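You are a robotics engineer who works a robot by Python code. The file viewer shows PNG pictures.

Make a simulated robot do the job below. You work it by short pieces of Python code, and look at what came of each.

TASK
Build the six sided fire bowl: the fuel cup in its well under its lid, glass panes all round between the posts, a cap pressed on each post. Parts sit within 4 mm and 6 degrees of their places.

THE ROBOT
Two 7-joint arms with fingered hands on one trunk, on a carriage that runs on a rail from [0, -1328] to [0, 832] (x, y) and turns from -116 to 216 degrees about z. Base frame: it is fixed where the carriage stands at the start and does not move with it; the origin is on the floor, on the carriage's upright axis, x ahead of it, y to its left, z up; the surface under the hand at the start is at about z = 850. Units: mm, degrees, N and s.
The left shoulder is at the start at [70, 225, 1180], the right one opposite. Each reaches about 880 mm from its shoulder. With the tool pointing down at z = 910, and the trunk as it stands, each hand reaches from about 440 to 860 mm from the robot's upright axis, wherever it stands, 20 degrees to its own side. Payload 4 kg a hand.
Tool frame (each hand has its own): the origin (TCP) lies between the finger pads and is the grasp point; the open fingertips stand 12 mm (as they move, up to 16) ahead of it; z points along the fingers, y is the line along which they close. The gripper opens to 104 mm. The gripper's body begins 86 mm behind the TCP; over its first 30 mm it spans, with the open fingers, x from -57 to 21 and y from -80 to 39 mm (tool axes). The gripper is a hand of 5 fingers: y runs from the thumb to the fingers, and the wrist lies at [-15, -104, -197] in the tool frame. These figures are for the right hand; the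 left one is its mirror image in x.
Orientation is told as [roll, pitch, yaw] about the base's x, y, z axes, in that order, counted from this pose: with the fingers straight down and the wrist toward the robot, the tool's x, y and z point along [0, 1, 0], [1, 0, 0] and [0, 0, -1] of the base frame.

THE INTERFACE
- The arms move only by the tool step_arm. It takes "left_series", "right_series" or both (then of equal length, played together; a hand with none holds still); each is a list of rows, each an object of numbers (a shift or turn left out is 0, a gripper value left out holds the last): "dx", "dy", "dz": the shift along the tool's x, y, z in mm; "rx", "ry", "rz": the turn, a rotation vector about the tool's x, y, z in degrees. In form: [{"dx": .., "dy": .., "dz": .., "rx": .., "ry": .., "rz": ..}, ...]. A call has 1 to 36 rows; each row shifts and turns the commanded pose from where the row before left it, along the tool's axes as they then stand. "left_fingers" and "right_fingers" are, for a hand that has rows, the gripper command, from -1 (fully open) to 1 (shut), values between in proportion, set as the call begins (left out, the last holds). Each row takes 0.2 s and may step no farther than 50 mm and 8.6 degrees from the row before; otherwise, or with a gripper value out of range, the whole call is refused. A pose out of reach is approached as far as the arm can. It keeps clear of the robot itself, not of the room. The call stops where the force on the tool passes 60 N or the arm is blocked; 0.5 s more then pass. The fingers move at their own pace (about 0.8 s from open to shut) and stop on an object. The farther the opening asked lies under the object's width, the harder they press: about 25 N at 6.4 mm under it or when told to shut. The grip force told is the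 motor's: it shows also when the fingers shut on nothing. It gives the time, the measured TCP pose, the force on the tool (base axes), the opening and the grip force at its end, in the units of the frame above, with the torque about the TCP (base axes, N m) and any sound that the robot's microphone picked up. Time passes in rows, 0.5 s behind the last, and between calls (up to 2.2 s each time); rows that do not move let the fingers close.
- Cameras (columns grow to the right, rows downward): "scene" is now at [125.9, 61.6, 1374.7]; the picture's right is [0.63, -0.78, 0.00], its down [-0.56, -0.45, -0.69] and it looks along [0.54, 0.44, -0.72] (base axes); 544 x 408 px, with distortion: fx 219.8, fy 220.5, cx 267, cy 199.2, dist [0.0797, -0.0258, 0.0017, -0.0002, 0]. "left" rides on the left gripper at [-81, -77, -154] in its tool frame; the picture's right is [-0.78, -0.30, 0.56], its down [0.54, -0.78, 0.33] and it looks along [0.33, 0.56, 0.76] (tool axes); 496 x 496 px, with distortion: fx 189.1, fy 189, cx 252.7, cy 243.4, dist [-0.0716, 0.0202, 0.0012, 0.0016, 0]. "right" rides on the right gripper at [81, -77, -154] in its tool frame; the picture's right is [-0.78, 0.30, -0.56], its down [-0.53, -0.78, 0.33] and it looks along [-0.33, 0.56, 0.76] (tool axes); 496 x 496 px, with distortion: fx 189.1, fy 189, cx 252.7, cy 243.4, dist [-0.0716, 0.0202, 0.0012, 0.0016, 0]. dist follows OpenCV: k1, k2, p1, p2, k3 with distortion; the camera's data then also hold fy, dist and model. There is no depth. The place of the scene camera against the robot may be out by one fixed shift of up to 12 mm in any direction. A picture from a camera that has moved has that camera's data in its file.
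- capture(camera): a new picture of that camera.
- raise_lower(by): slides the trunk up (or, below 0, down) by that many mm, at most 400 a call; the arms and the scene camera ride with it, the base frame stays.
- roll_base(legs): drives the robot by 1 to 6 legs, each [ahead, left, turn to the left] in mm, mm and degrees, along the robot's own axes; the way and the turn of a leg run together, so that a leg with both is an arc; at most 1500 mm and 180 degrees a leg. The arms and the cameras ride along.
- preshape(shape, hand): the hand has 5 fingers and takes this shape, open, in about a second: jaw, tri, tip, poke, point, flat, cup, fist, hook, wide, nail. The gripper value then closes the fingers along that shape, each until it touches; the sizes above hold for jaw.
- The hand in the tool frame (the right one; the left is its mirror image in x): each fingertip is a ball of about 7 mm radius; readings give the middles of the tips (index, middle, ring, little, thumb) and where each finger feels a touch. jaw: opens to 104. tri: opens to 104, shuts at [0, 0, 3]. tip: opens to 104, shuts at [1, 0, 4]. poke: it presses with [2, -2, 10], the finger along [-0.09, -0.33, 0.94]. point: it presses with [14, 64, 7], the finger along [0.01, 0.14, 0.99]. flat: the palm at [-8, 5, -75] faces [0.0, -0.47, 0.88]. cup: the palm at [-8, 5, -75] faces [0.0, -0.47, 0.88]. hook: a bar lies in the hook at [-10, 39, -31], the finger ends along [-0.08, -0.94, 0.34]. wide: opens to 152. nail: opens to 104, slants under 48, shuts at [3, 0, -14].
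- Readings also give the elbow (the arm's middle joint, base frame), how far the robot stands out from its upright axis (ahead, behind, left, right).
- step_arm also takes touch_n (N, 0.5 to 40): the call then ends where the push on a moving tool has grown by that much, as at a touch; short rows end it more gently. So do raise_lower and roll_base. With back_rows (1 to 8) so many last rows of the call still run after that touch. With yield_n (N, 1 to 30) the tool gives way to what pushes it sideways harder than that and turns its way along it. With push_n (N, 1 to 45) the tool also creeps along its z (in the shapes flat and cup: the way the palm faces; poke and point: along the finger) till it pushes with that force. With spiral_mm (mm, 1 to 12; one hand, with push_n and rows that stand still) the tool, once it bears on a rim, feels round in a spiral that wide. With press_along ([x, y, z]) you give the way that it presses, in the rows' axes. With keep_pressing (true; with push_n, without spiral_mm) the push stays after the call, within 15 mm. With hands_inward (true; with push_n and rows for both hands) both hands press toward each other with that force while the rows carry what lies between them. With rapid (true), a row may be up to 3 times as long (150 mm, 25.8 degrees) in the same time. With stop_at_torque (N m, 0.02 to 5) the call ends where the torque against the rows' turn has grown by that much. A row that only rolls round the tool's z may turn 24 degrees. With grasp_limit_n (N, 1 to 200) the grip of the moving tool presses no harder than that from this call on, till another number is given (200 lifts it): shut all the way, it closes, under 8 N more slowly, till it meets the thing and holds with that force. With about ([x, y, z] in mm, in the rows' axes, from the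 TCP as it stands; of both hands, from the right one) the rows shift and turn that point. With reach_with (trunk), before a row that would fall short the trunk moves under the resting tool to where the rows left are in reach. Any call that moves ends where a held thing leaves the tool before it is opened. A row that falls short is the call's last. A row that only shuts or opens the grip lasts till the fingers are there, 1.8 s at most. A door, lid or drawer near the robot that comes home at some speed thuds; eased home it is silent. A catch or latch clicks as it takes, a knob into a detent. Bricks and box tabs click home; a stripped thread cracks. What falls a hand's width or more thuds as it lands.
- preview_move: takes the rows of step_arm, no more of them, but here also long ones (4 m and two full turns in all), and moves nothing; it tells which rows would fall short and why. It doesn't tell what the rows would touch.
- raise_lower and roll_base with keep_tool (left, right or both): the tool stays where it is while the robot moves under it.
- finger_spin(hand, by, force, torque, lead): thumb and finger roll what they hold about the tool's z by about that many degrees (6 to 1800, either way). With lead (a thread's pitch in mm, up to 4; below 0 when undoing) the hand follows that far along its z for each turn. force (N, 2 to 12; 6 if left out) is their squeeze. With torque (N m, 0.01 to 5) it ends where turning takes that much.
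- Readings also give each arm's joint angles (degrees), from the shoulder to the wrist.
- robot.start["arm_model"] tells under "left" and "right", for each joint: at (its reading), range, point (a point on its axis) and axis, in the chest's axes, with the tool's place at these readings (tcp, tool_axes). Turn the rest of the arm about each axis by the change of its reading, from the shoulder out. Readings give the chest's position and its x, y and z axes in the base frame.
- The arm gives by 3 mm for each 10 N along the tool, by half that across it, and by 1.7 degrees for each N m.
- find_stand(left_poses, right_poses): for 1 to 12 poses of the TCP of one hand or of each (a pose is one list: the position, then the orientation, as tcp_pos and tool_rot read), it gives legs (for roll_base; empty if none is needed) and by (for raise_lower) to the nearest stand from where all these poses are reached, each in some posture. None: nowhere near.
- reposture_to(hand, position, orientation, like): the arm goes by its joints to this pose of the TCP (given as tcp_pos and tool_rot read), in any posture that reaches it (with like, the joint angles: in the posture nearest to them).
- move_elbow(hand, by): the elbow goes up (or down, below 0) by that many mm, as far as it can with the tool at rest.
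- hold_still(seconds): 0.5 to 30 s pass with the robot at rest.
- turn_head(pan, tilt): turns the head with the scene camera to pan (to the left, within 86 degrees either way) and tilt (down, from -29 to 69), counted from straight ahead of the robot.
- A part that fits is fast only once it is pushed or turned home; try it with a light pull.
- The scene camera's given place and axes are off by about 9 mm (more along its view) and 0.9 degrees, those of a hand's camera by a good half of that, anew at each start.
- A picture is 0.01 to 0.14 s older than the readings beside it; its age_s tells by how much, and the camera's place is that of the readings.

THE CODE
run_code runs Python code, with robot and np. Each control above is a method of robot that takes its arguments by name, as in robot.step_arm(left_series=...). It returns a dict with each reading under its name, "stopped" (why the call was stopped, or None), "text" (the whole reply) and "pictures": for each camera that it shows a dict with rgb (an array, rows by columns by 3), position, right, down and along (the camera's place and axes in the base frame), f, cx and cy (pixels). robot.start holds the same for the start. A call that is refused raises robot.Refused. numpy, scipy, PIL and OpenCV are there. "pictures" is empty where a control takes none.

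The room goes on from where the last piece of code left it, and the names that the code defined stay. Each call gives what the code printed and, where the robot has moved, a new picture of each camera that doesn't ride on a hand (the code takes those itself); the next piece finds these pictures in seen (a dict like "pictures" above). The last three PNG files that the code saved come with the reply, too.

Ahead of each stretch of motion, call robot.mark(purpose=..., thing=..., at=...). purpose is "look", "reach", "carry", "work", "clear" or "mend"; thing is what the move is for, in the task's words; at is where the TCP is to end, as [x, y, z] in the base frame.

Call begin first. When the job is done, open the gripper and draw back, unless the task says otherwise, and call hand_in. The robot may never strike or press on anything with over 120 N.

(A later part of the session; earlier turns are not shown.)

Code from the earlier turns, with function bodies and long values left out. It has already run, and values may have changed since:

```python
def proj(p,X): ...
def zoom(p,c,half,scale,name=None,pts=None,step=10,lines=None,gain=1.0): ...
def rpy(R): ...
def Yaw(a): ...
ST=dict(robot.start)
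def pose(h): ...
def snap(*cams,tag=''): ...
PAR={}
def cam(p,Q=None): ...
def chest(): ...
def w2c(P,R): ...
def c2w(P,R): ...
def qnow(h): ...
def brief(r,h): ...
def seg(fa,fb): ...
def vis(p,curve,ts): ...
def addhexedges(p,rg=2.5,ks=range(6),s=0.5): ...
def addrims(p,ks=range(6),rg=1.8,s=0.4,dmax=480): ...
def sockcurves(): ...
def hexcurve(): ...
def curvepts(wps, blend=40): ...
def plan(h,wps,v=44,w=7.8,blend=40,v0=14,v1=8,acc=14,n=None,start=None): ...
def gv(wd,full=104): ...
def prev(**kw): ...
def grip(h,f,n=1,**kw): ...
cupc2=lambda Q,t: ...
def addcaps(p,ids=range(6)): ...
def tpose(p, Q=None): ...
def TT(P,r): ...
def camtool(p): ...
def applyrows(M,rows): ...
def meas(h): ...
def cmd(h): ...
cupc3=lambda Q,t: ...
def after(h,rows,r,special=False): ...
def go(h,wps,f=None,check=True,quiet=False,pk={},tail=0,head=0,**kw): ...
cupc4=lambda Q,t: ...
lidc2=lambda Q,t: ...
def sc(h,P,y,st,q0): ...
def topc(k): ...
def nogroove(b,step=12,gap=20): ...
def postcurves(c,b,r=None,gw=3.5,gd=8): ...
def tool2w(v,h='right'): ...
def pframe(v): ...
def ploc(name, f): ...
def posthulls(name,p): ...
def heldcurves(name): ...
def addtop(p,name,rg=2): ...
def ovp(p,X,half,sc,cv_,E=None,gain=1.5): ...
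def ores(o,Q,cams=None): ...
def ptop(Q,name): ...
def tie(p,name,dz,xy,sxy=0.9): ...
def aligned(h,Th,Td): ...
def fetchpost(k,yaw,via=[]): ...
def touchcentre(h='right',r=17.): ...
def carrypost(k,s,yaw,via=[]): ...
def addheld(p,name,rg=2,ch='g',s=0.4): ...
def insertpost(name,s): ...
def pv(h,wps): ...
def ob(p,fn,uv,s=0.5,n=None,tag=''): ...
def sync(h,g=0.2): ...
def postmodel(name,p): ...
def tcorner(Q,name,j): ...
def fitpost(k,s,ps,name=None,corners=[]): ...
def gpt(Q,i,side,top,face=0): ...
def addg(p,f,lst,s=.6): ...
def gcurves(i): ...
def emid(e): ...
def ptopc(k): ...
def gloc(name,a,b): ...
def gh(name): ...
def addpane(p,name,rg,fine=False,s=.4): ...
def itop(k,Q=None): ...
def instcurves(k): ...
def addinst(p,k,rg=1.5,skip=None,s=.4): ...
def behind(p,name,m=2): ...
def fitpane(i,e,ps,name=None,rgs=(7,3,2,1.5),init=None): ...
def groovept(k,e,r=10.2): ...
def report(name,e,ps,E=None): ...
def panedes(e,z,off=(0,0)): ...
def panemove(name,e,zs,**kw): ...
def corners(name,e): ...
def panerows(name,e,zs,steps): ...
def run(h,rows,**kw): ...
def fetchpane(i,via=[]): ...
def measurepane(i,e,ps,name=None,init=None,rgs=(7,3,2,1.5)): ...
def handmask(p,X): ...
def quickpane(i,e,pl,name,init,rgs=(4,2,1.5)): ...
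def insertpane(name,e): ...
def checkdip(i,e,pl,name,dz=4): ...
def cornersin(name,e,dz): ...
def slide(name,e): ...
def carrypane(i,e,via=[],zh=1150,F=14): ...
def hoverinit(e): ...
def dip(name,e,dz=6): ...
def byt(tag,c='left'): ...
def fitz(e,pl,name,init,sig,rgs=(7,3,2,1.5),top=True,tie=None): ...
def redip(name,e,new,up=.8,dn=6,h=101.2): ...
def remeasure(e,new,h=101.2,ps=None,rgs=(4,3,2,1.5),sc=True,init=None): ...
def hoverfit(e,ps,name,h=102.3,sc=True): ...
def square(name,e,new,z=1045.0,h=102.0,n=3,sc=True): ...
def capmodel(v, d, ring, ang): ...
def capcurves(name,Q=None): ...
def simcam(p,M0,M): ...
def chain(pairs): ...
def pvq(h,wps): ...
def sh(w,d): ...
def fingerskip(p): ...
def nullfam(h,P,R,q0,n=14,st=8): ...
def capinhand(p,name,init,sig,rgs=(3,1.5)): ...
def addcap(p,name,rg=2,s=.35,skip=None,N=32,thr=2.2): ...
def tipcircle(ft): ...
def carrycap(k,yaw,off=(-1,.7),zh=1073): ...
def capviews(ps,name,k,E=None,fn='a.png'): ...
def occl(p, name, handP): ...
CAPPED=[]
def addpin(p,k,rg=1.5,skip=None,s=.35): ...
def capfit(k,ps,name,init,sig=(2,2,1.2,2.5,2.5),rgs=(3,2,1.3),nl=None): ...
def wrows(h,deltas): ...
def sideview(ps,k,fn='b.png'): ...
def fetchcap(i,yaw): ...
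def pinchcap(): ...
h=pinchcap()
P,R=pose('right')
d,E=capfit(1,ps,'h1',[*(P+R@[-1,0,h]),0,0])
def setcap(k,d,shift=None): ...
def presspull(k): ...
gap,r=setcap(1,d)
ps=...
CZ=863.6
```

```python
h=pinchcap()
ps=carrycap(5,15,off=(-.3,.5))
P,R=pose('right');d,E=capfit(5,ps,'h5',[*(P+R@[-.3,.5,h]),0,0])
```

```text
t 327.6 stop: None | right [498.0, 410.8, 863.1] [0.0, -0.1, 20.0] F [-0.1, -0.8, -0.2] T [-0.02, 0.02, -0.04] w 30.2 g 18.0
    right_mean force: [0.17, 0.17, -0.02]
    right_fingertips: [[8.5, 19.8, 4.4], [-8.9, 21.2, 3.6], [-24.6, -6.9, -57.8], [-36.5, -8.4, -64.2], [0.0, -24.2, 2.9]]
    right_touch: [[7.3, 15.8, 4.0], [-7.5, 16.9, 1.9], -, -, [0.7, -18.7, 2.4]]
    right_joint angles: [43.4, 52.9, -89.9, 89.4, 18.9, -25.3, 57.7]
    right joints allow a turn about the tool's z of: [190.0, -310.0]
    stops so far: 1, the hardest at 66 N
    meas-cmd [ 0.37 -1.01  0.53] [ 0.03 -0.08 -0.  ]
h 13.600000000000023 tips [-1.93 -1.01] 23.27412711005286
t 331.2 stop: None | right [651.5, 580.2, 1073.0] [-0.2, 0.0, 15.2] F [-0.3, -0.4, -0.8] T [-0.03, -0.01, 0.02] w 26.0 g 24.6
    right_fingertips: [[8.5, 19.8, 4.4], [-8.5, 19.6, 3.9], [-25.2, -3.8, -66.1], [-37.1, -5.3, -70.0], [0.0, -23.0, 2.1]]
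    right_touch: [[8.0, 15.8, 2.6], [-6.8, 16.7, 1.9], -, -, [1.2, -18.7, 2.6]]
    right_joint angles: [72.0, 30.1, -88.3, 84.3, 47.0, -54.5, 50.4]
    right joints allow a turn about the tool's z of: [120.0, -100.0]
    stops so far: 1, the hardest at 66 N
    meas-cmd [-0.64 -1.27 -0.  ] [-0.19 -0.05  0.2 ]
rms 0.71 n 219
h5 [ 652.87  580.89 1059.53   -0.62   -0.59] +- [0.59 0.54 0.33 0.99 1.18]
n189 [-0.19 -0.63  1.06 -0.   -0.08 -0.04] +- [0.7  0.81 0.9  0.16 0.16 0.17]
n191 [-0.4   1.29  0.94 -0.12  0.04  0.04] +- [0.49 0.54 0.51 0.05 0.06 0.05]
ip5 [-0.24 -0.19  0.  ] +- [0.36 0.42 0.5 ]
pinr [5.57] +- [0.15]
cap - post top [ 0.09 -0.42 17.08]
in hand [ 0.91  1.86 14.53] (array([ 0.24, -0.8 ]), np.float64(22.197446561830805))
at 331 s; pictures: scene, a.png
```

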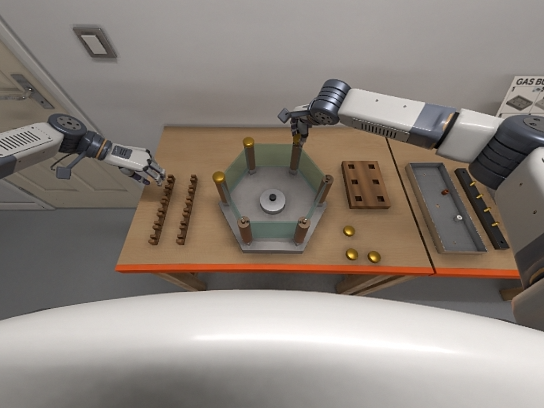

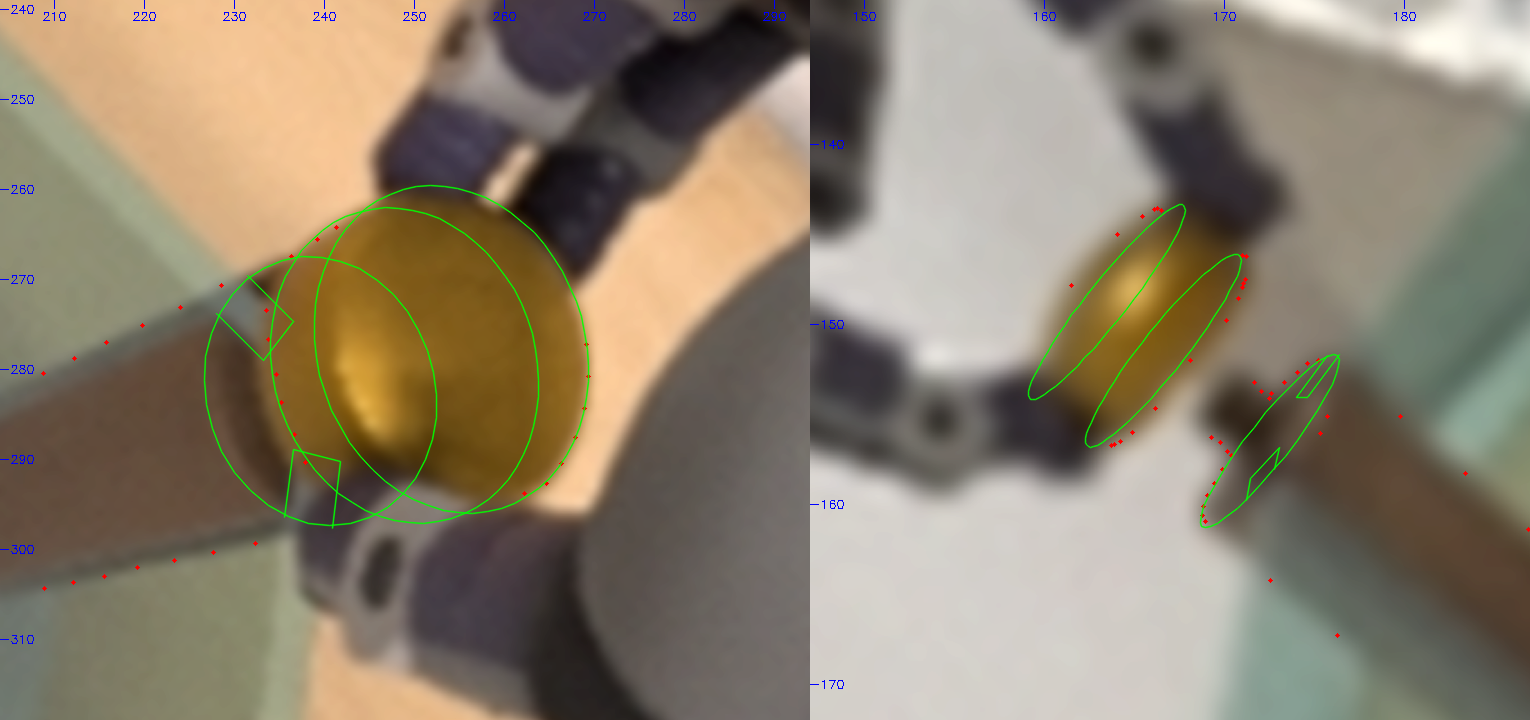

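```python
def finishcap(k,d):
    gap,r=setcap(k,d)
    if r.get('heard') and 'snap' in str(r['heard']) and gap<1.5: return True,presspull(k)
    ps=snap('right','scene','left',tag='touchc%d'%k);sideview(ps,k);return False,ps
ok,ps=finishcap(5,d);print(ok)
```

```text
t 333.5 stop: stopped in row 8 (right hand): the force on the tool changed by as much as was asked; the commanded pose now lies on the row's line, as far along as the tool got | right [652.5, 582.3, 1057.6] [-0.1, -0.1, 15.2] F [-0.2, 1.5, -0.3] T [0.01, -0.02, 0.02] w 26.0 g 25.1
    right_fingertips: [[8.5, 19.8, 4.4], [-8.5, 19.6, 3.9], [-25.2, -3.8, -66.1], [-37.1, -5.3, -70.0], [0.0, -23.0, 2.1]]
    right_touch: [[6.7, 16.6, 3.1], [-8.0, 17.3, 2.7], -, -, [1.6, -18.7, 1.9]]
    right_joint angles: [70.3, 29.4, -88.3, 82.6, 45.7, -53.0, 50.4]
    right joints allow a turn about the tool's z of: [110.0, -90.0]
    heard: snap
    stops so far: 1, the hardest at 66 N
    stopped in row 8 (right hand): the force on the tool changed by as much as was asked; the commanded pose now lies on the row's line, as far along as the tool got
    meas-cmd [ 0.42  1.24 -0.03] [-0.03 -0.11  0.16]
gap now 1.6762193115343962 snap
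False
at 334 s; pictures: scene, b.png
```

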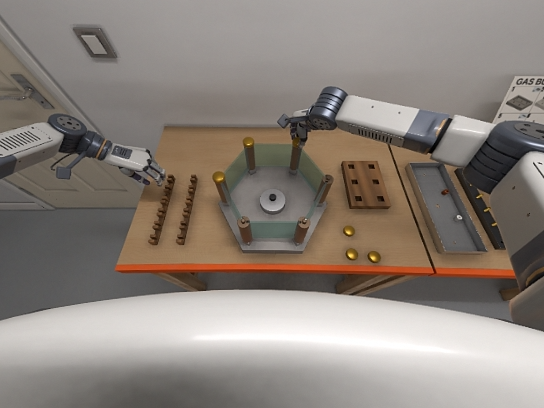

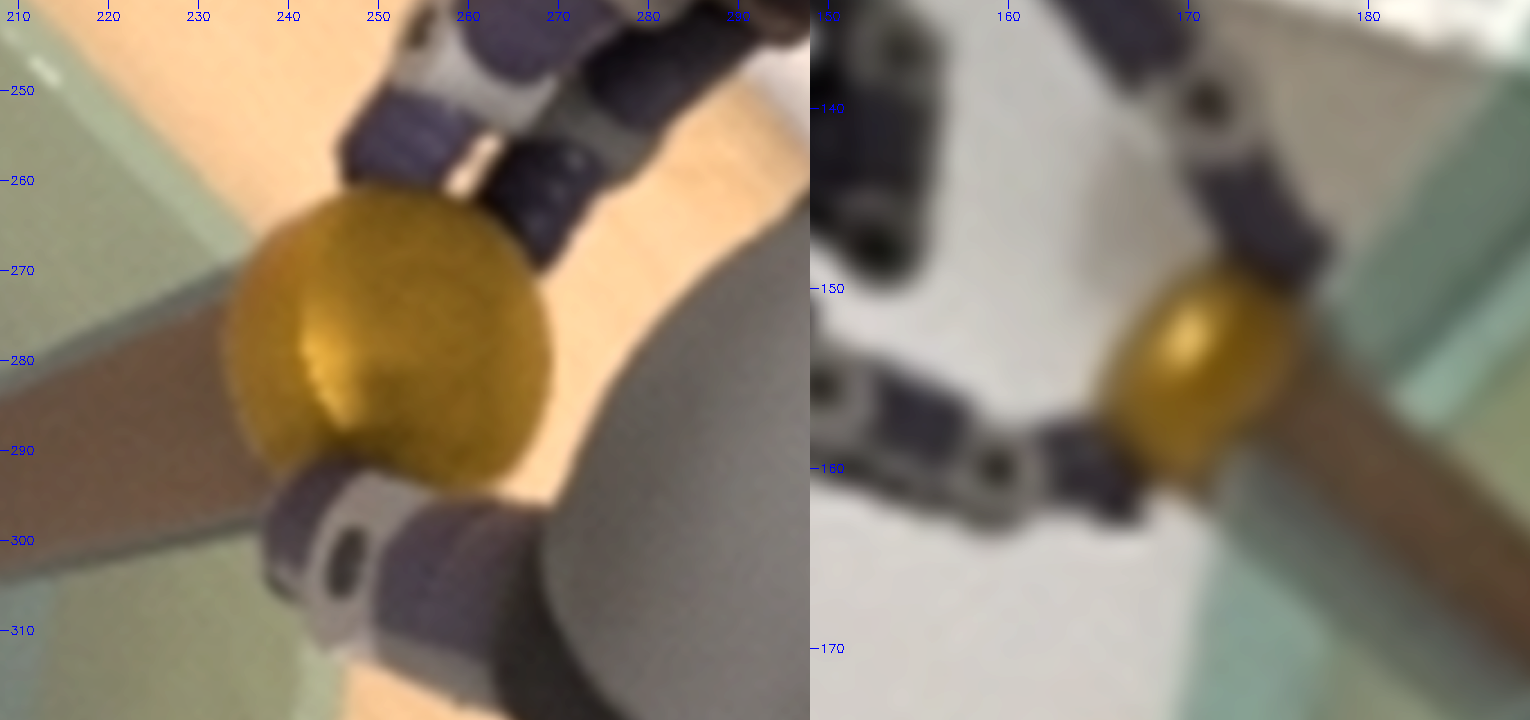

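```python
ps=presspull(5)
```

```text
t 334.3 stop: None | right [652.3, 582.6, 1057.1] [-0.1, -0.5, 15.1] F [-0.1, 0.4, 9.3] T [0.01, -0.04, -0.01] w 26.2 g 24.4
    right_fingertips: [[8.5, 19.8, 4.4], [-9.0, 20.6, 2.6], [-25.2, -3.8, -66.1], [-37.1, -5.3, -70.0], [0.0, -23.0, 2.1]]
    right_touch: [[8.1, 16.4, 3.1], [-7.6, 16.8, 4.2], -, -, [0.9, -18.7, 2.3]]
    right_joint angles: [70.0, 29.4, -88.2, 82.6, 45.1, -52.7, 50.7]
    right joints allow a turn about the tool's z of: [110.0, -90.0]
    stops so far: 1, the hardest at 66 N
    meas-cmd [0.22 1.54 5.47] [ 0.07 -0.5   0.06]
pressed [-0.1, 0.4, 9.3] -0.5 None
t 335.5 stop: None | right [652.1, 581.9, 1057.8] [-0.1, 0.0, 15.1] F [-0.5, 0.6, -3.7] T [0.05, -0.03, -0.05] w 25.8 g 24.4
    right_mean force: [-0.14, 0.43, -3.04]
    right_fingertips: [[8.1, 20.1, 4.1], [-9.1, 19.6, 3.9], [-25.2, -3.8, -66.1], [-37.1, -5.3, -70.0], [0.0, -23.0, 2.1]]
    right_touch: [[6.5, 16.4, 3.5], [-7.1, 16.5, 3.0], -, -, [-0.3, -19.5, 1.8]]
    right_joint angles: [70.2, 29.6, -88.1, 83.0, 45.5, -53.2, 50.4]
    right joints allow a turn about the tool's z of: [110.0, -90.0]
    stops so far: 1, the hardest at 66 N
    meas-cmd [ 0.02  0.84 -2.03] [-0.06 -0.02  0.06]
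pulled [-0.14, 0.43, -3.04] 0.20000000000004547 None
at 336 s; pictures: scene, a.png
```

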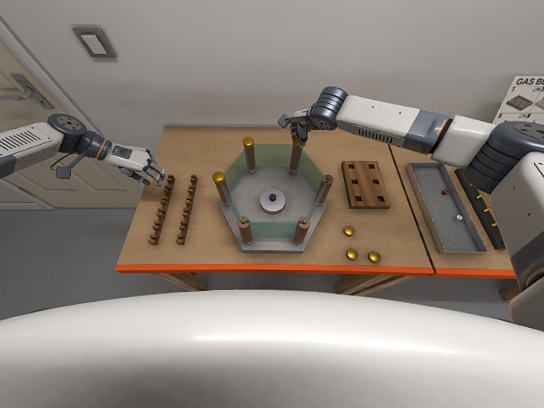

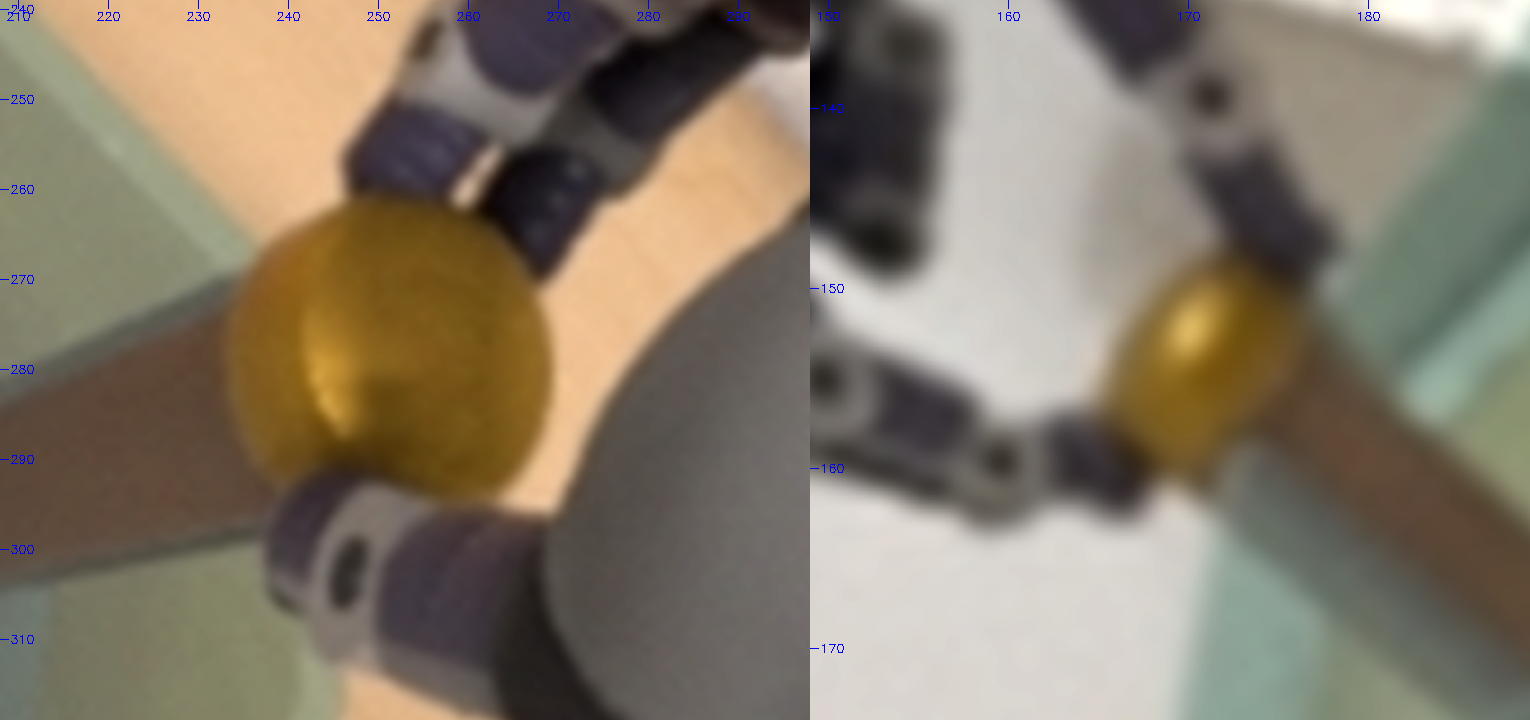

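```python
CAPPED.append(5)
c=PAR['c1'];t=itop(2);P,R=cmd('right')
print(pvq('right',[([P[0],P[1],1100],15),([450,425,1100],5),([c[0],c[1],950],0),([c[0],c[1],CZ],0),([c[0],c[1],923],0),([338,415,1100],0),([t[0],t[1],1100],5),([t[0],t[1],1050],5)]))
p=fetchcap(1,0)
```

```text
row 6, 7 (row 6: joint 4 at its end (1 is at the shoulder); short by 50.0 mm and 0.0 degrees; another posture of the arm 
t 341.3 stop: None | right [332.3, 331.1, 863.3] [0.3, -0.2, 0.1] F [0.0, 0.8, -0.8] T [0.01, -0.01, 0.0] w 49.8 g 0.1
    right_fingertips: [[8.0, 32.6, 3.9], [-8.2, 31.4, 3.9], [-24.6, -7.4, -56.4], [-35.8, -7.8, -62.6], [0.0, -33.4, 3.0]]
    right_joint angles: [32.7, 70.8, -100.3, 109.2, -22.2, -40.5, 110.2]
    right joints allow a turn about the tool's z of: [140.0, -300.0]
    stops so far: 1, the hardest at 66 N
    meas-cmd [ 1.31  0.85 -0.3 ] [ 0.3 -0.2  0.1]
tmpc [328.82 330.48 848.88] in hand [-0.69 -3.53 14.4 ]
at 341 s; pictures: scene, b.png
```

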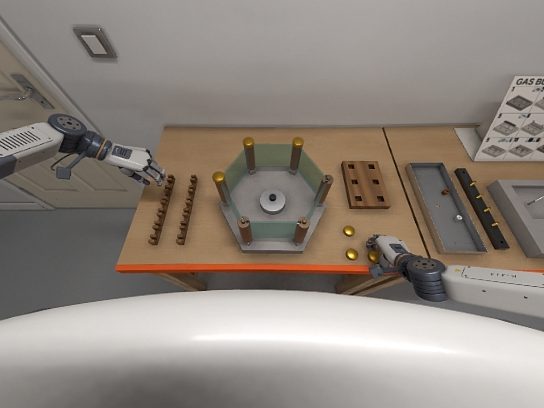

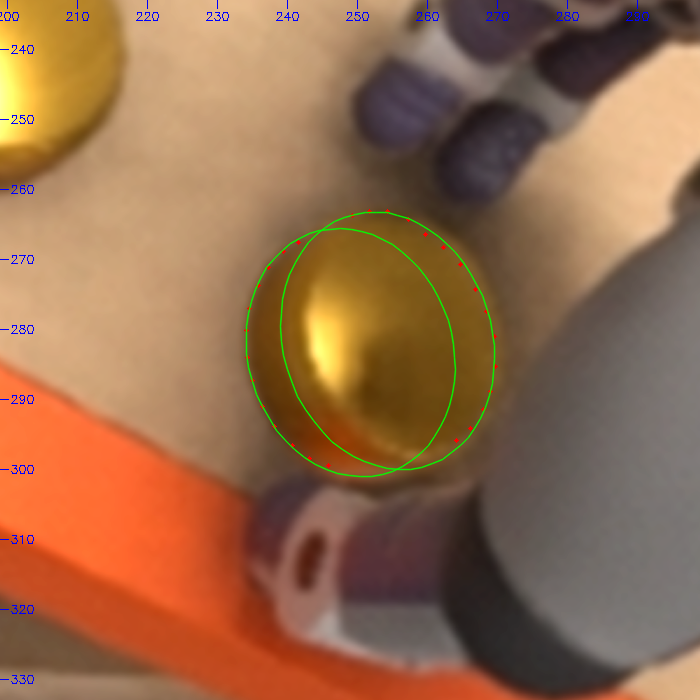

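```python
def carrycap(k,yaw,off=(-.3,.5),zh=1073,via=None,zt=1095,dry=False):
    P,R=cmd('right');y0=rpy(R)[2];t=itop(k);q=t-Yaw(yaw)@[off[0],off[1],0]
    w=[([P[0],P[1],P[2]+60],y0)]+via+[([q[0],q[1],zt],yaw),([q[0],q[1],zh],yaw)]
    if dry:return pvq('right',w+[([q[0],q[1],1048],yaw)])
    robot.mark(purpose='carry',thing='cap',at=[float(q[0]),float(q[1]),1056.5])
    go('right',w,pk=dict(blend=[40]+[50]*len(via)+[18],v0=8,acc=11,v1=5));sync('right')
    return snap('right','scene','left',tag='hoverc%d'%k)
via=[([425,415,1095],0),([425,600,1095],3)]
t=carrycap(2,5,via=via,dry=True);print(t)
if t=='OK':
    run('right',[dict(dy=-2.,dx=-.3)])
    h=pinchcap()
    ps=carrycap(2,5,via=via)
    P,R=pose('right');d,E=capfit(2,ps,'h2',[*(P+R@[-.3,.5,h]),0,0])
```

```text
OK
t 341.7 stop: None | right [328.9, 331.2, 861.9] [0.2, -0.2, 0.1] F [-0.2, -0.1, 0.1] T [0.0, 0.01, 0.03] w 49.8 g 0.0
    right_fingertips: [[8.0, 32.6, 3.9], [-8.2, 31.4, 3.9], [-24.6, -7.4, -56.4], [-35.8, -7.8, -62.6], [0.0, -33.4, 3.0]]
    right_joint angles: [32.3, 71.1, -100.3, 109.4, -22.8, -40.6, 110.5]
    right joints allow a turn about the tool's z of: [140.0, -300.0]
    stops so far: 1, the hardest at 66 N
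    meas-cmd [-0.36  1.08 -1.64] [ 0.14 -0.16  0.08]
t 343.0 stop: None | right [329.3, 330.8, 863.1] [0.2, -0.2, 0.1] F [0.6, -0.3, -0.3] T [-0.03, 0.0, -0.03] w 28.7 g 18.0
    right_mean force: [0.41, -0.03, -0.04]
    right_fingertips: [[9.6, 17.4, 3.2], [-9.2, 19.6, 3.9], [-24.0, -6.8, -57.2], [-36.2, -7.6, -62.8], [-0.5, -24.6, 3.0]]
    right_touch: [[7.3, 14.1, 1.8], [-7.6, 16.5, 1.5], -, -, [-1.2, -20.0, 1.0]]
    right_joint angles: [32.4, 71.2, -100.3, 109.6, -22.7, -40.7, 110.4]
    right joints allow a turn about the tool's z of: [140.0, -300.0]
    stops so far: 1, the hardest at 66 N
    meas-cmd [ 0.04  0.68 -1.54] [ 0.14 -0.16  0.08]
h 13.600000000000023 tips [-2.2  -1.98] 22.68583985483939
t 347.0 stop: None | right [368.1, 746.2, 1073.5] [0.1, 0.2, 5.0] F [0.3, 0.2, -0.9] T [0.0, -0.02, 0.02] w 24.6 g 24.7
    right_fingertips: [[8.6, 17.4, 4.0], [-9.2, 19.6, 3.9], [-25.2, -3.9, -65.7], [-36.6, -6.0, -69.5], [-0.5, -23.6, 3.2]]
    right_touch: [[6.8, 13.8, 2.7], [-7.9, 17.1, 3.7], -, -, [-1.2, -18.8, 0.8]]
    right_joint angles: [58.5, 8.8, -94.4, 119.8, 21.5, -104.5, 97.3]
    right joints allow a turn about the tool's z of: [70.0, -90.0]
    stops so far: 1, the hardest at 66 N
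    meas-cmd [ 1.35 -0.38  0.49] [0.08 0.21 0.  ]
rms 0.63 n 197
h2 [ 368.2   743.38 1059.42    3.11   -0.49] +- [0.41 0.47 0.32 0.92 1.26]
n199 [0.22 0.05 0.56 0.02 0.   0.08] +- [0.68 0.71 0.66 0.14 0.15 0.11]
n201 [-0.3   1.33  1.22 -0.21 -0.04  0.09] +- [0.49 0.54 0.48 0.06 0.08 0.06]
ip2 [ 0.05 -0.26  0.  ] +- [0.27 0.39 0.5 ]
pinr [5.47] +- [0.2]
cap - post top [ 0.7  -2.93 16.96]
in hand [-2.88 -0.31 14.64] (array([-2.78, -1.58]), np.float64(22.134397245063624))
at 347 s; pictures: scene, a.png
```

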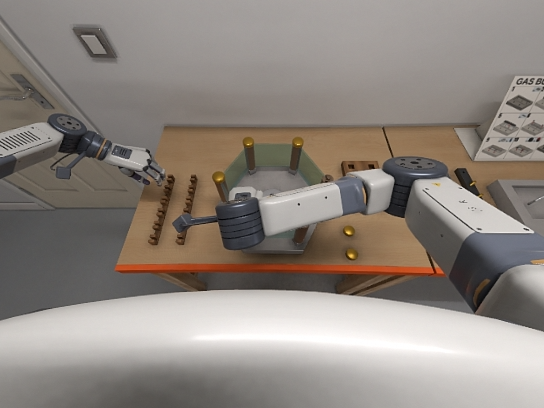

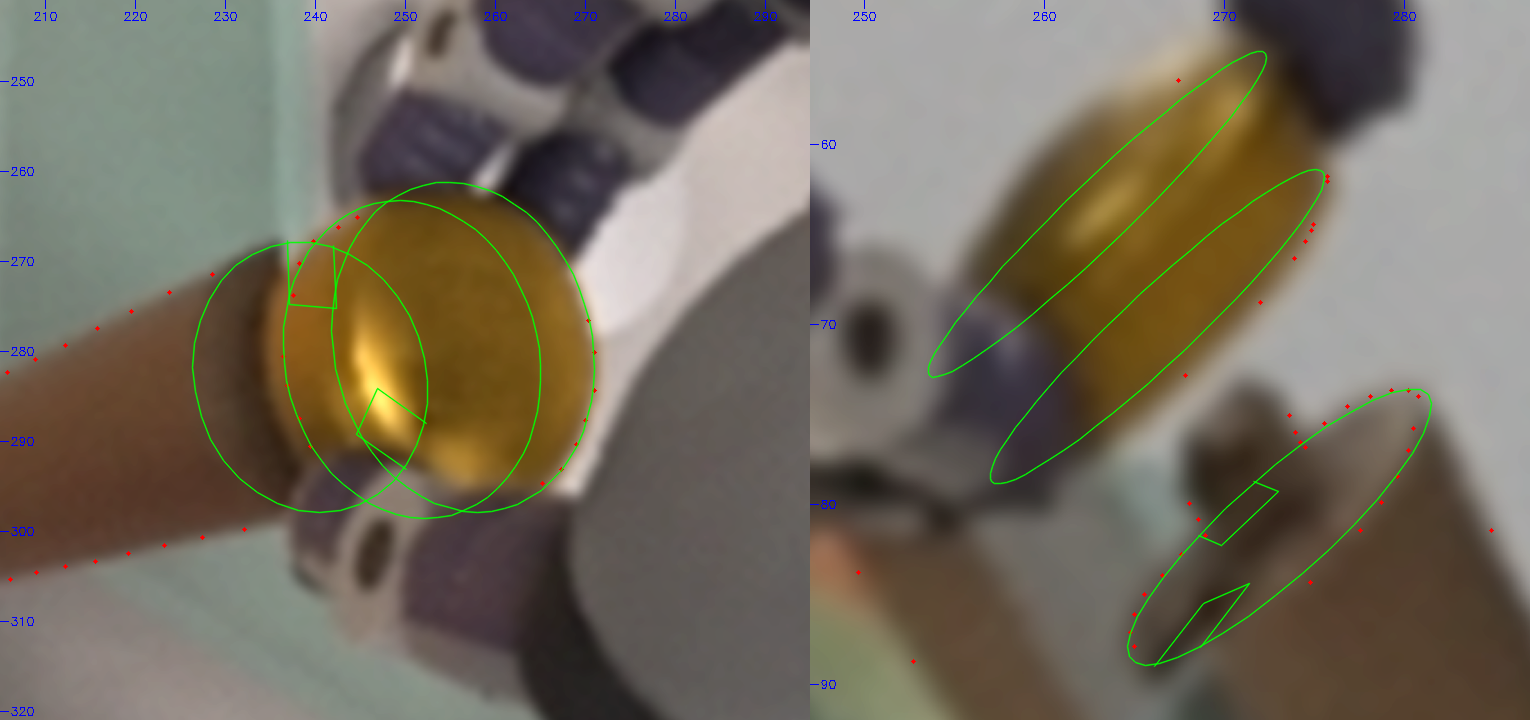

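```python
P,R=pose('right');d,E=capfit(2,ps,'h2',[*(P+R@[-.8,0,h]),0,0],sig=(2,2,1.2,.5,.5))
ok,ps=finishcap(2,d);print(ok)
```

```text
rms 0.68 n 201
h2 [ 368.48  742.98 1059.43    0.56   -0.19] +- [0.35 0.44 0.26 0.43 0.46]
n199 [ 0.04  0.02  1.19  0.07 -0.02  0.04] +- [0.68 0.72 0.62 0.14 0.15 0.11]
n201 [-0.25  1.39  1.14 -0.22 -0.04  0.08] +- [0.49 0.54 0.48 0.06 0.08 0.06]
ip2 [ 0.07 -0.23  0.  ] +- [0.27 0.39 0.5 ]
pinr [5.45] +- [0.2]
cap - post top [ 0.96 -3.35 16.97]
in hand [-3.28  0.1  15.26] (array([-2.78, -1.58]), np.float64(22.134397245063624))
t 349.2 stop: stopped in row 8 (right hand): the force on the tool changed by as much as was asked; the commanded pose now lies on the row's line, as far along as the tool got | right [365.8, 749.5, 1056.5] [0.2, 0.0, 5.0] F [0.8, 1.0, -0.8] T [-0.06, -0.12, 0.01] w 23.4 g 24.9
    right_fingertips: [[8.6, 17.1, 3.1], [-7.1, 20.4, 3.1], [-25.2, -3.9, -65.7], [-36.6, -6.0, -69.5], [-0.7, -23.6, 2.8]]
    right_touch: [[6.9, 14.1, 2.2], [-5.9, 17.0, 3.6], -, -, [-1.2, -18.2, 0.6]]
    right_joint angles: [56.9, 8.6, -95.9, 118.2, 19.2, -103.0, 97.5]
    right joints allow a turn about the tool's z of: [70.0, -90.0]
    heard: snap
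    stops so far: 1, the hardest at 66 N
    stopped in row 8 (right hand): the force on the tool changed by as much as was asked; the commanded pose now lies on the row's line, as far along as the tool got
    meas-cmd [-0.31  0.24  0.02] [ 0.18 -0.02  0.  ]
gap now -0.026356652961339933 snap
t 349.9 stop: None | right [366.8, 750.3, 1055.6] [0.5, -0.3, 5.1] F [2.5, 0.0, 9.4] T [-0.01, -0.11, 0.05] w 25.0 g 25.1
    right_fingertips: [[8.6, 17.1, 3.1], [-8.3, 19.3, 3.3], [-25.2, -3.9, -65.7], [-36.6, -6.0, -69.5], [-1.0, -23.1, 3.1]]
    right_touch: [[7.2, 14.0, 2.9], [-7.9, 15.3, 3.2], -, -, [-2.3, -19.6, 1.5]]
    right_joint angles: [56.7, 8.4, -96.1, 117.8, 18.7, -102.6, 97.5]
    right joints allow a turn about the tool's z of: [70.0, -90.0]
    stops so far: 1, the hardest at 66 N
    meas-cmd [0.69 1.04 5.12] [ 0.51 -0.3   0.1 ]
pressed [2.5, 0.0, 9.4] -0.900000000000091 None
t 350.9 stop: None | right [367.5, 749.3, 1056.6] [0.3, 0.1, 5.2] F [1.0, 0.5, -6.2] T [0.01, -0.08, 0.07] w 24.1 g 25.3
    right_mean force: [1.2, 0.17, -5.89]
    right_fingertips: [[8.7, 16.6, 4.1], [-9.0, 19.5, 3.0], [-25.2, -3.9, -65.7], [-36.6, -6.0, -69.5], [0.7, -23.7, 2.7]]
    right_touch: [[7.2, 14.7, 2.7], [-7.1, 17.1, 3.0], -, -, [0.0, -19.4, 0.8]]
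    right_joint angles: [56.8, 8.6, -95.7, 118.1, 19.2, -102.9, 97.2]
    right joints allow a turn about the tool's z of: [70.0, -90.0]
    stops so far: 1, the hardest at 66 N
    meas-cmd [ 1.39  0.04 -2.08] [0.27 0.08 0.2 ]
pulled [1.2, 0.17, -5.89] 0.09999999999990905 None
True
at 351 s; pictures: scene, a.png
```

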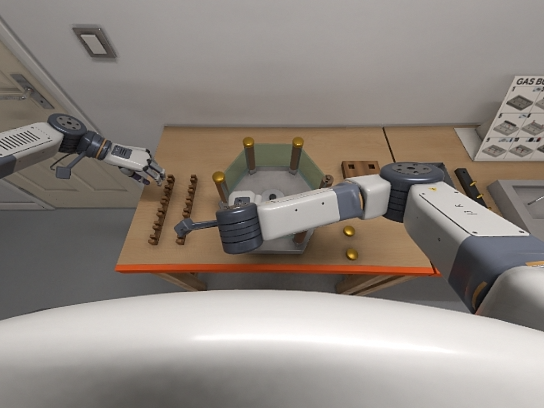

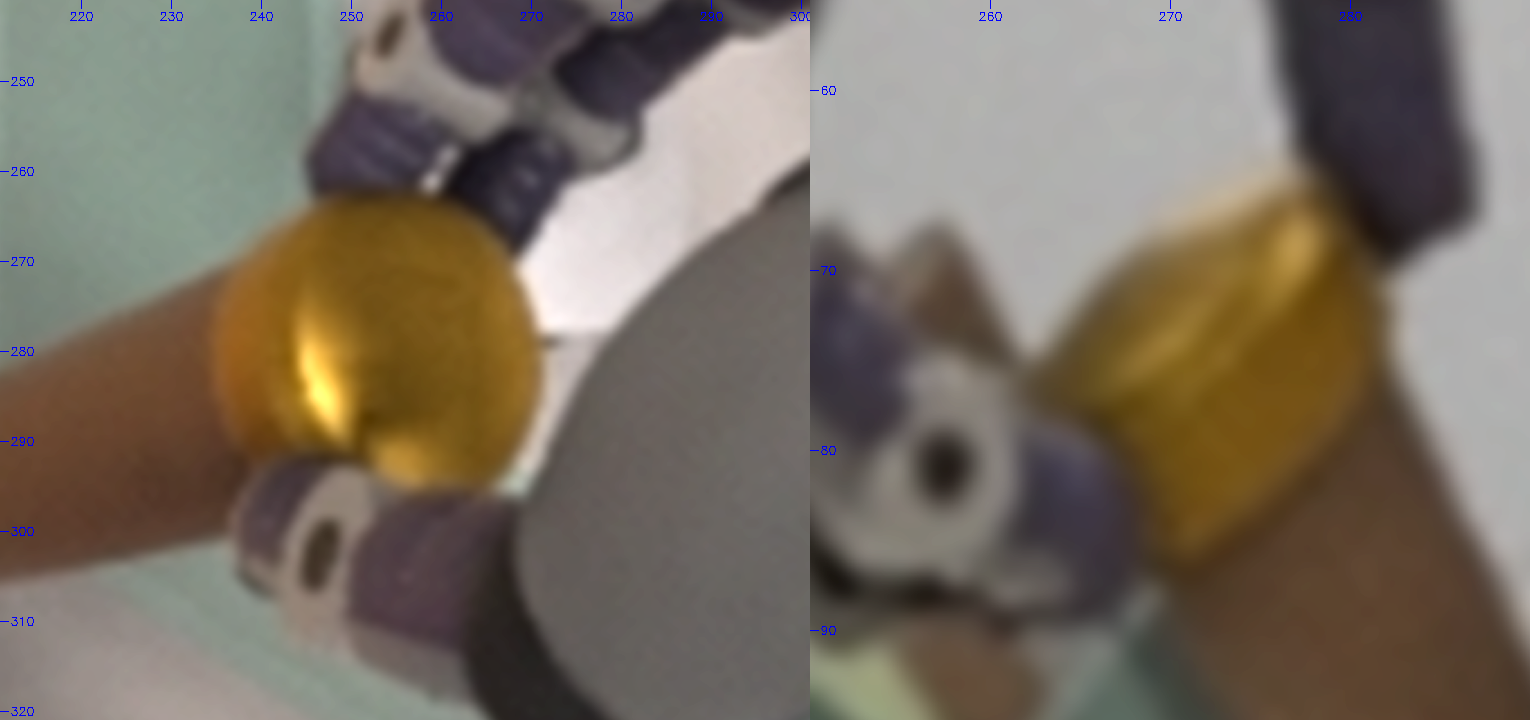

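```python
CAPPED.append(2)
def fetchcap(i,yaw,via,zt=1095,dry=False,more=[]):
    P,R=cmd('right');y0=rpy(R)[2];c=PAR['c%d'%i];q=c+Yaw(yaw)@[.3,-.8,0]
    w=[([P[0],P[1],zt],y0)]+via+[([q[0],q[1],950],yaw),([q[0],q[1],CZ],yaw)]
    if dry:return pvq('right',w+more)
    robot.mark(purpose='clear',thing='cap',at=[float(P[0]),float(P[1]),zt])
    go('right',[([P[0],P[1],P[2]+14],R)],f=gv(50),head=2,quiet=True,pk=dict(v0=6,v1=12))
    robot.mark(purpose='reach',thing='cap',at=[float(q[0]),float(q[1]),CZ])
    go('right',w,pk=dict(blend=[18]+[45]*len(via)+[40],v0=14,v1=4,acc=10));sync('right')
    p=snap('right',tag='prec%d'%i);E=capinhand(p,'tmpc',c,[3,3,.5])
    zoom(p,proj(cam(p),PAR['tmpc']),50,7,'b.png',pts=E,lines=[proj(cam(p),x) for x in capcurves('tmpc')],gain=1.2);return p
via=[([430,600,1095],0),([430,420,1095],-5)];c=PAR['c4'];t=itop(3)
more=[([c[0],c[1],923],-5),([425,420,1092],-15),([t[0],t[1],1090],-30),([t[0],t[1],1048],-30),([t[0],t[1],1090],-30),([420,430,1090],-15),([338,400,950],0),([338,400,CZ],0),([338,400,923],0),([440,415,1095],5),([510,499,1095],10),([510,499,1048],10)]
t_=fetchcap(4,-5,via,dry=True,more=more);print(t_)
if t_=='OK':p=fetchcap(4,-5,via)
```

```text
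OK
t 357.5 stop: None | right [419.8, 395.0, 863.8] [0.2, -0.1, -5.0] F [-0.2, -0.9, -0.7] T [0.0, 0.01, 0.01] w 50.2 g 0.1
    right_fingertips: [[8.0, 32.2, 4.1], [-9.3, 32.3, 3.6], [-25.7, -7.6, -55.5], [-37.2, -8.6, -61.7], [0.0, -33.1, 2.6]]
    right_joint angles: [37.9, 57.6, -94.2, 103.8, -3.4, -48.8, 98.1]
    right joints allow a turn about the tool's z of: [130.0, -330.0]
    stops so far: 1, the hardest at 66 N
    meas-cmd [0.19 0.47 0.2 ] [ 0.19 -0.12  0.  ]
tmpc [419.3  395.62 848.36] in hand [ 0.52 -0.57 15.44]
at 358 s; pictures: scene, b.png
```

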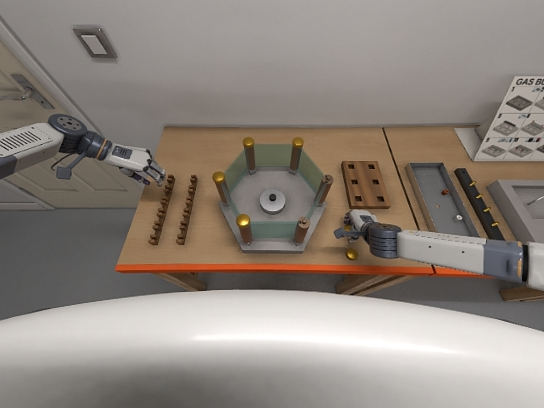

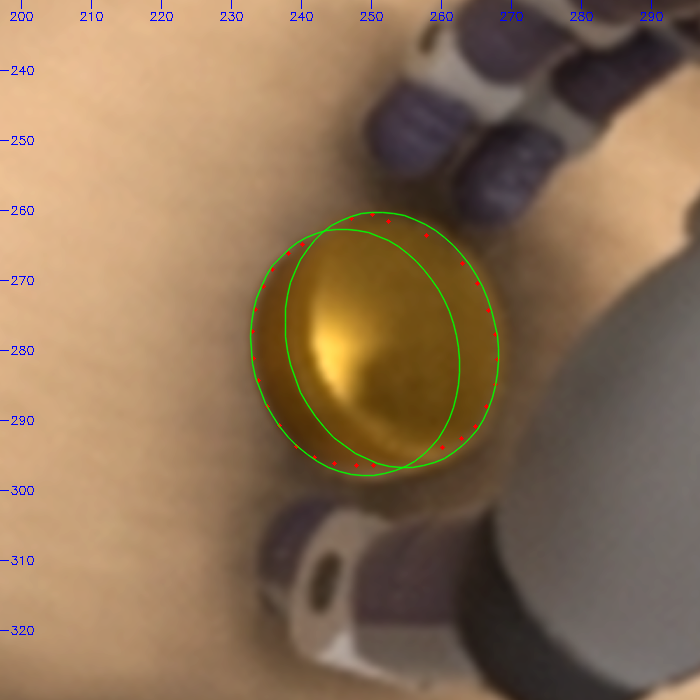

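```python
h=pinchcap()
ps=carrycap(3,-30,via=[([425,418,1092],-15)],zt=1090)
P,R=pose('right');d,E=capfit(3,ps,'h3',[*(P+R@[-.5,.3,h]),0,0],sig=(2,2,1.2,1,1))
```

```text
t 359.5 stop: None | right [419.1, 394.7, 862.0] [0.2, 0.0, -5.0] F [0.5, -0.4, 0.1] T [0.0, 0.04, 0.03] w 29.1 g 17.2
    right_mean force: [0.28, -0.07, 0.11]
    right_fingertips: [[9.0, 20.0, 4.4], [-10.4, 20.9, 4.5], [-23.8, -7.2, -62.4], [-35.5, -7.8, -67.8], [0.8, -22.4, 2.0]]
    right_touch: [[7.5, 16.7, 1.4], [-8.8, 17.1, 3.2], -, -, [0.0, -18.4, 0.8]]
    right_joint angles: [37.8, 57.5, -94.2, 103.6, -3.5, -48.8, 98.2]
    right joints allow a turn about the tool's z of: [130.0, -330.0]
    stops so far: 1, the hardest at 66 N
    meas-cmd [-0.55  0.07 -0.84] [0.16 0.01 0.  ]
h 12.5 tips [-1.65  0.07] 22.598630486953134
t 362.4 stop: None | right [365.1, 579.1, 1073.4] [0.1, -0.1, -30.3] F [0.3, 0.2, -1.3] T [0.02, 0.01, 0.0] w 26.6 g 25.5
    right_fingertips: [[8.5, 18.8, 3.9], [-8.9, 21.4, 3.6], [-25.0, -4.5, -66.6], [-37.3, -5.5, -70.6], [-0.4, -21.6, 2.7]]
    right_touch: [[7.1, 16.0, 2.5], [-9.3, 18.2, 3.6], -, -, [-0.9, -17.7, 0.8]]
    right_joint angles: [69.1, 26.4, -104.2, 133.2, 35.0, -114.2, 135.0]
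    right joints allow a turn about the tool's z of: [30.0, -110.0]
    stops so far: 1, the hardest at 66 N
    meas-cmd [-1.42 -2.5   0.4 ] [ 0.04 -0.14 -0.3 ]
rms 0.72 n 187
h3 [ 364.13  577.81 1060.84    0.9     0.55] +- [0.42 0.61 0.33 0.71 0.81]
n206 [ 0.01  1.42  2.41 -0.04  0.12 -0.14] +- [0.64 0.79 0.74 0.16 0.14 0.11]
n208 [-0.76  1.07  0.81 -0.13 -0.08  0.01] +- [0.5  0.57 0.58 0.06 0.08 0.06]
ip3 [-0.07 -0.61  0.  ] +- [0.28 0.46 0.5 ]
pinr [5.41] +- [0.25]
cap - post top [-3.17 -3.21 18.39]
in hand [-2.86  0.5  14.97] (array([-3.17,  0.19]), np.float64(21.967560113040527))
at 362 s; pictures: scene, a.png
```

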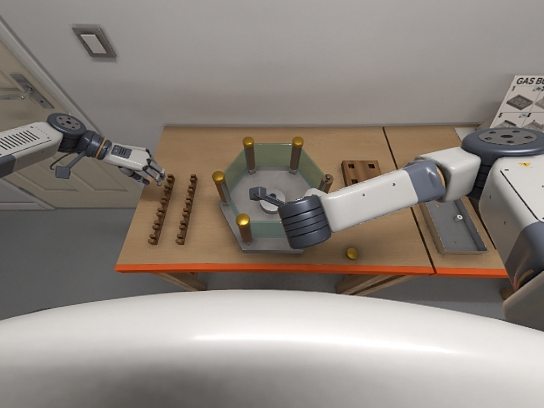

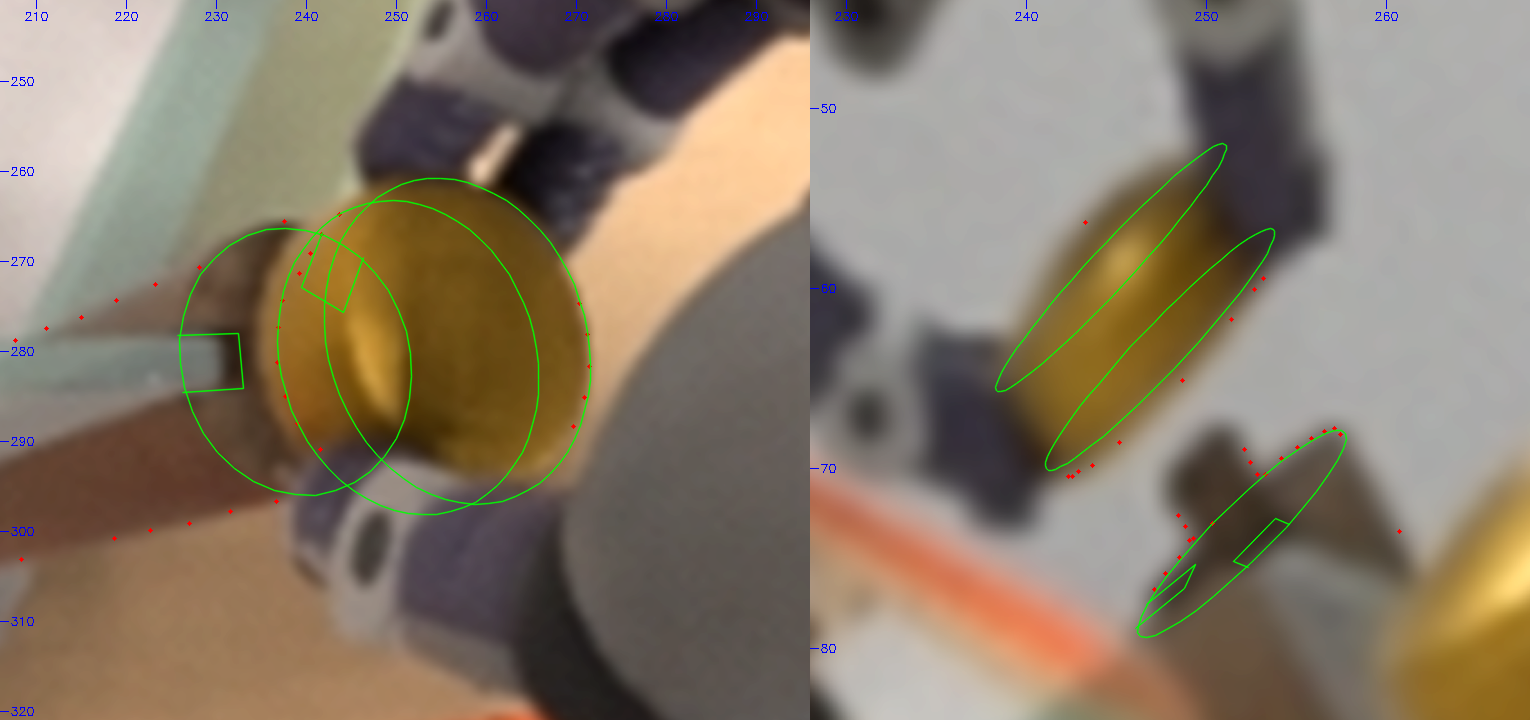

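```python
d=d+np.array([.15,.3,0])
ok,ps=finishcap(3,d);print(ok)
```

```text
t 364.8 stop: stopped in row 9 (right hand): the force on the tool changed by as much as was asked; the commanded pose now lies on the row's line, as far along as the tool got | right [369.0, 582.7, 1055.6] [0.0, -0.1, -30.2] F [0.1, 0.2, -0.7] T [-0.05, -0.06, -0.02] w 26.1 g 25.1
    right_fingertips: [[8.5, 18.8, 3.9], [-8.9, 21.4, 3.6], [-25.0, -4.5, -66.6], [-37.3, -5.5, -70.6], [-0.4, -21.6, 2.7]]
    right_touch: [[6.0, 15.6, 2.4], [-9.1, 17.3, 3.7], -, -, [-1.7, -17.9, 0.7]]
    right_joint angles: [73.7, 24.1, -111.4, 130.5, 36.6, -108.7, 139.9]
    right joints allow a turn about the tool's z of: [30.0, -100.0]
    heard: snap
    stops so far: 1, the hardest at 66 N
    stopped in row 9 (right hand): the force on the tool changed by as much as was asked; the commanded pose now lies on the row's line, as far along as the tool got
    meas-cmd [ 0.05 -0.8   0.02] [-0.06 -0.06 -0.14]
gap now 0.5850777428956917 snap
t 365.5 stop: None | right [368.1, 583.2, 1055.3] [0.4, -0.3, -30.3] F [-0.1, -1.6, 12.1] T [-0.07, -0.08, 0.0] w 26.5 g 24.7
    right_fingertips: [[8.7, 19.2, 3.5], [-9.2, 21.2, 2.7], [-25.0, -4.5, -66.6], [-37.3, -5.5, -70.6], [-0.4, -21.6, 2.7]]
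    right_touch: [[5.7, 15.3, 3.4], [-9.2, 16.5, 2.8], -, -, [-1.5, -18.1, 0.1]]
    right_joint angles: [73.4, 24.1, -111.5, 130.3, 36.1, -108.7, 139.9]
    right joints allow a turn about the tool's z of: [30.0, -100.0]
    stops so far: 1, the hardest at 66 N
    meas-cmd [-0.85 -0.3   5.72] [ 0.19 -0.43 -0.24]
pressed [-0.1, -1.6, 12.1] -0.2999999999999545 None
t 366.6 stop: None | right [368.6, 584.3, 1057.1] [0.0, -0.1, -30.3] F [0.1, 0.4, -5.0] T [-0.08, -0.09, 0.01] w 25.6 g 25.0
    right_mean force: [0.41, -0.54, -4.67]
    right_fingertips: [[9.0, 19.5, 4.5], [-9.7, 20.2, 4.3], [-25.0, -4.5, -66.6], [-37.3, -5.5, -70.6], [-0.4, -21.6, 2.7]]
    right_touch: [[6.4, 16.5, 1.7], [-8.7, 17.2, 2.6], -, -, [-0.9, -18.0, -1.0]]
    right_joint angles: [73.4, 24.1, -111.2, 130.6, 36.5, -109.0, 139.8]
    right joints allow a turn about the tool's z of: [30.0, -100.0]
    stops so far: 1, the hardest at 66 N
    meas-cmd [-0.35  0.8  -0.68] [-0.06 -0.06 -0.24]
pulled [0.41, -0.54, -4.67] 1.5 None
True
at 367 s; pictures: scene, a.png
```

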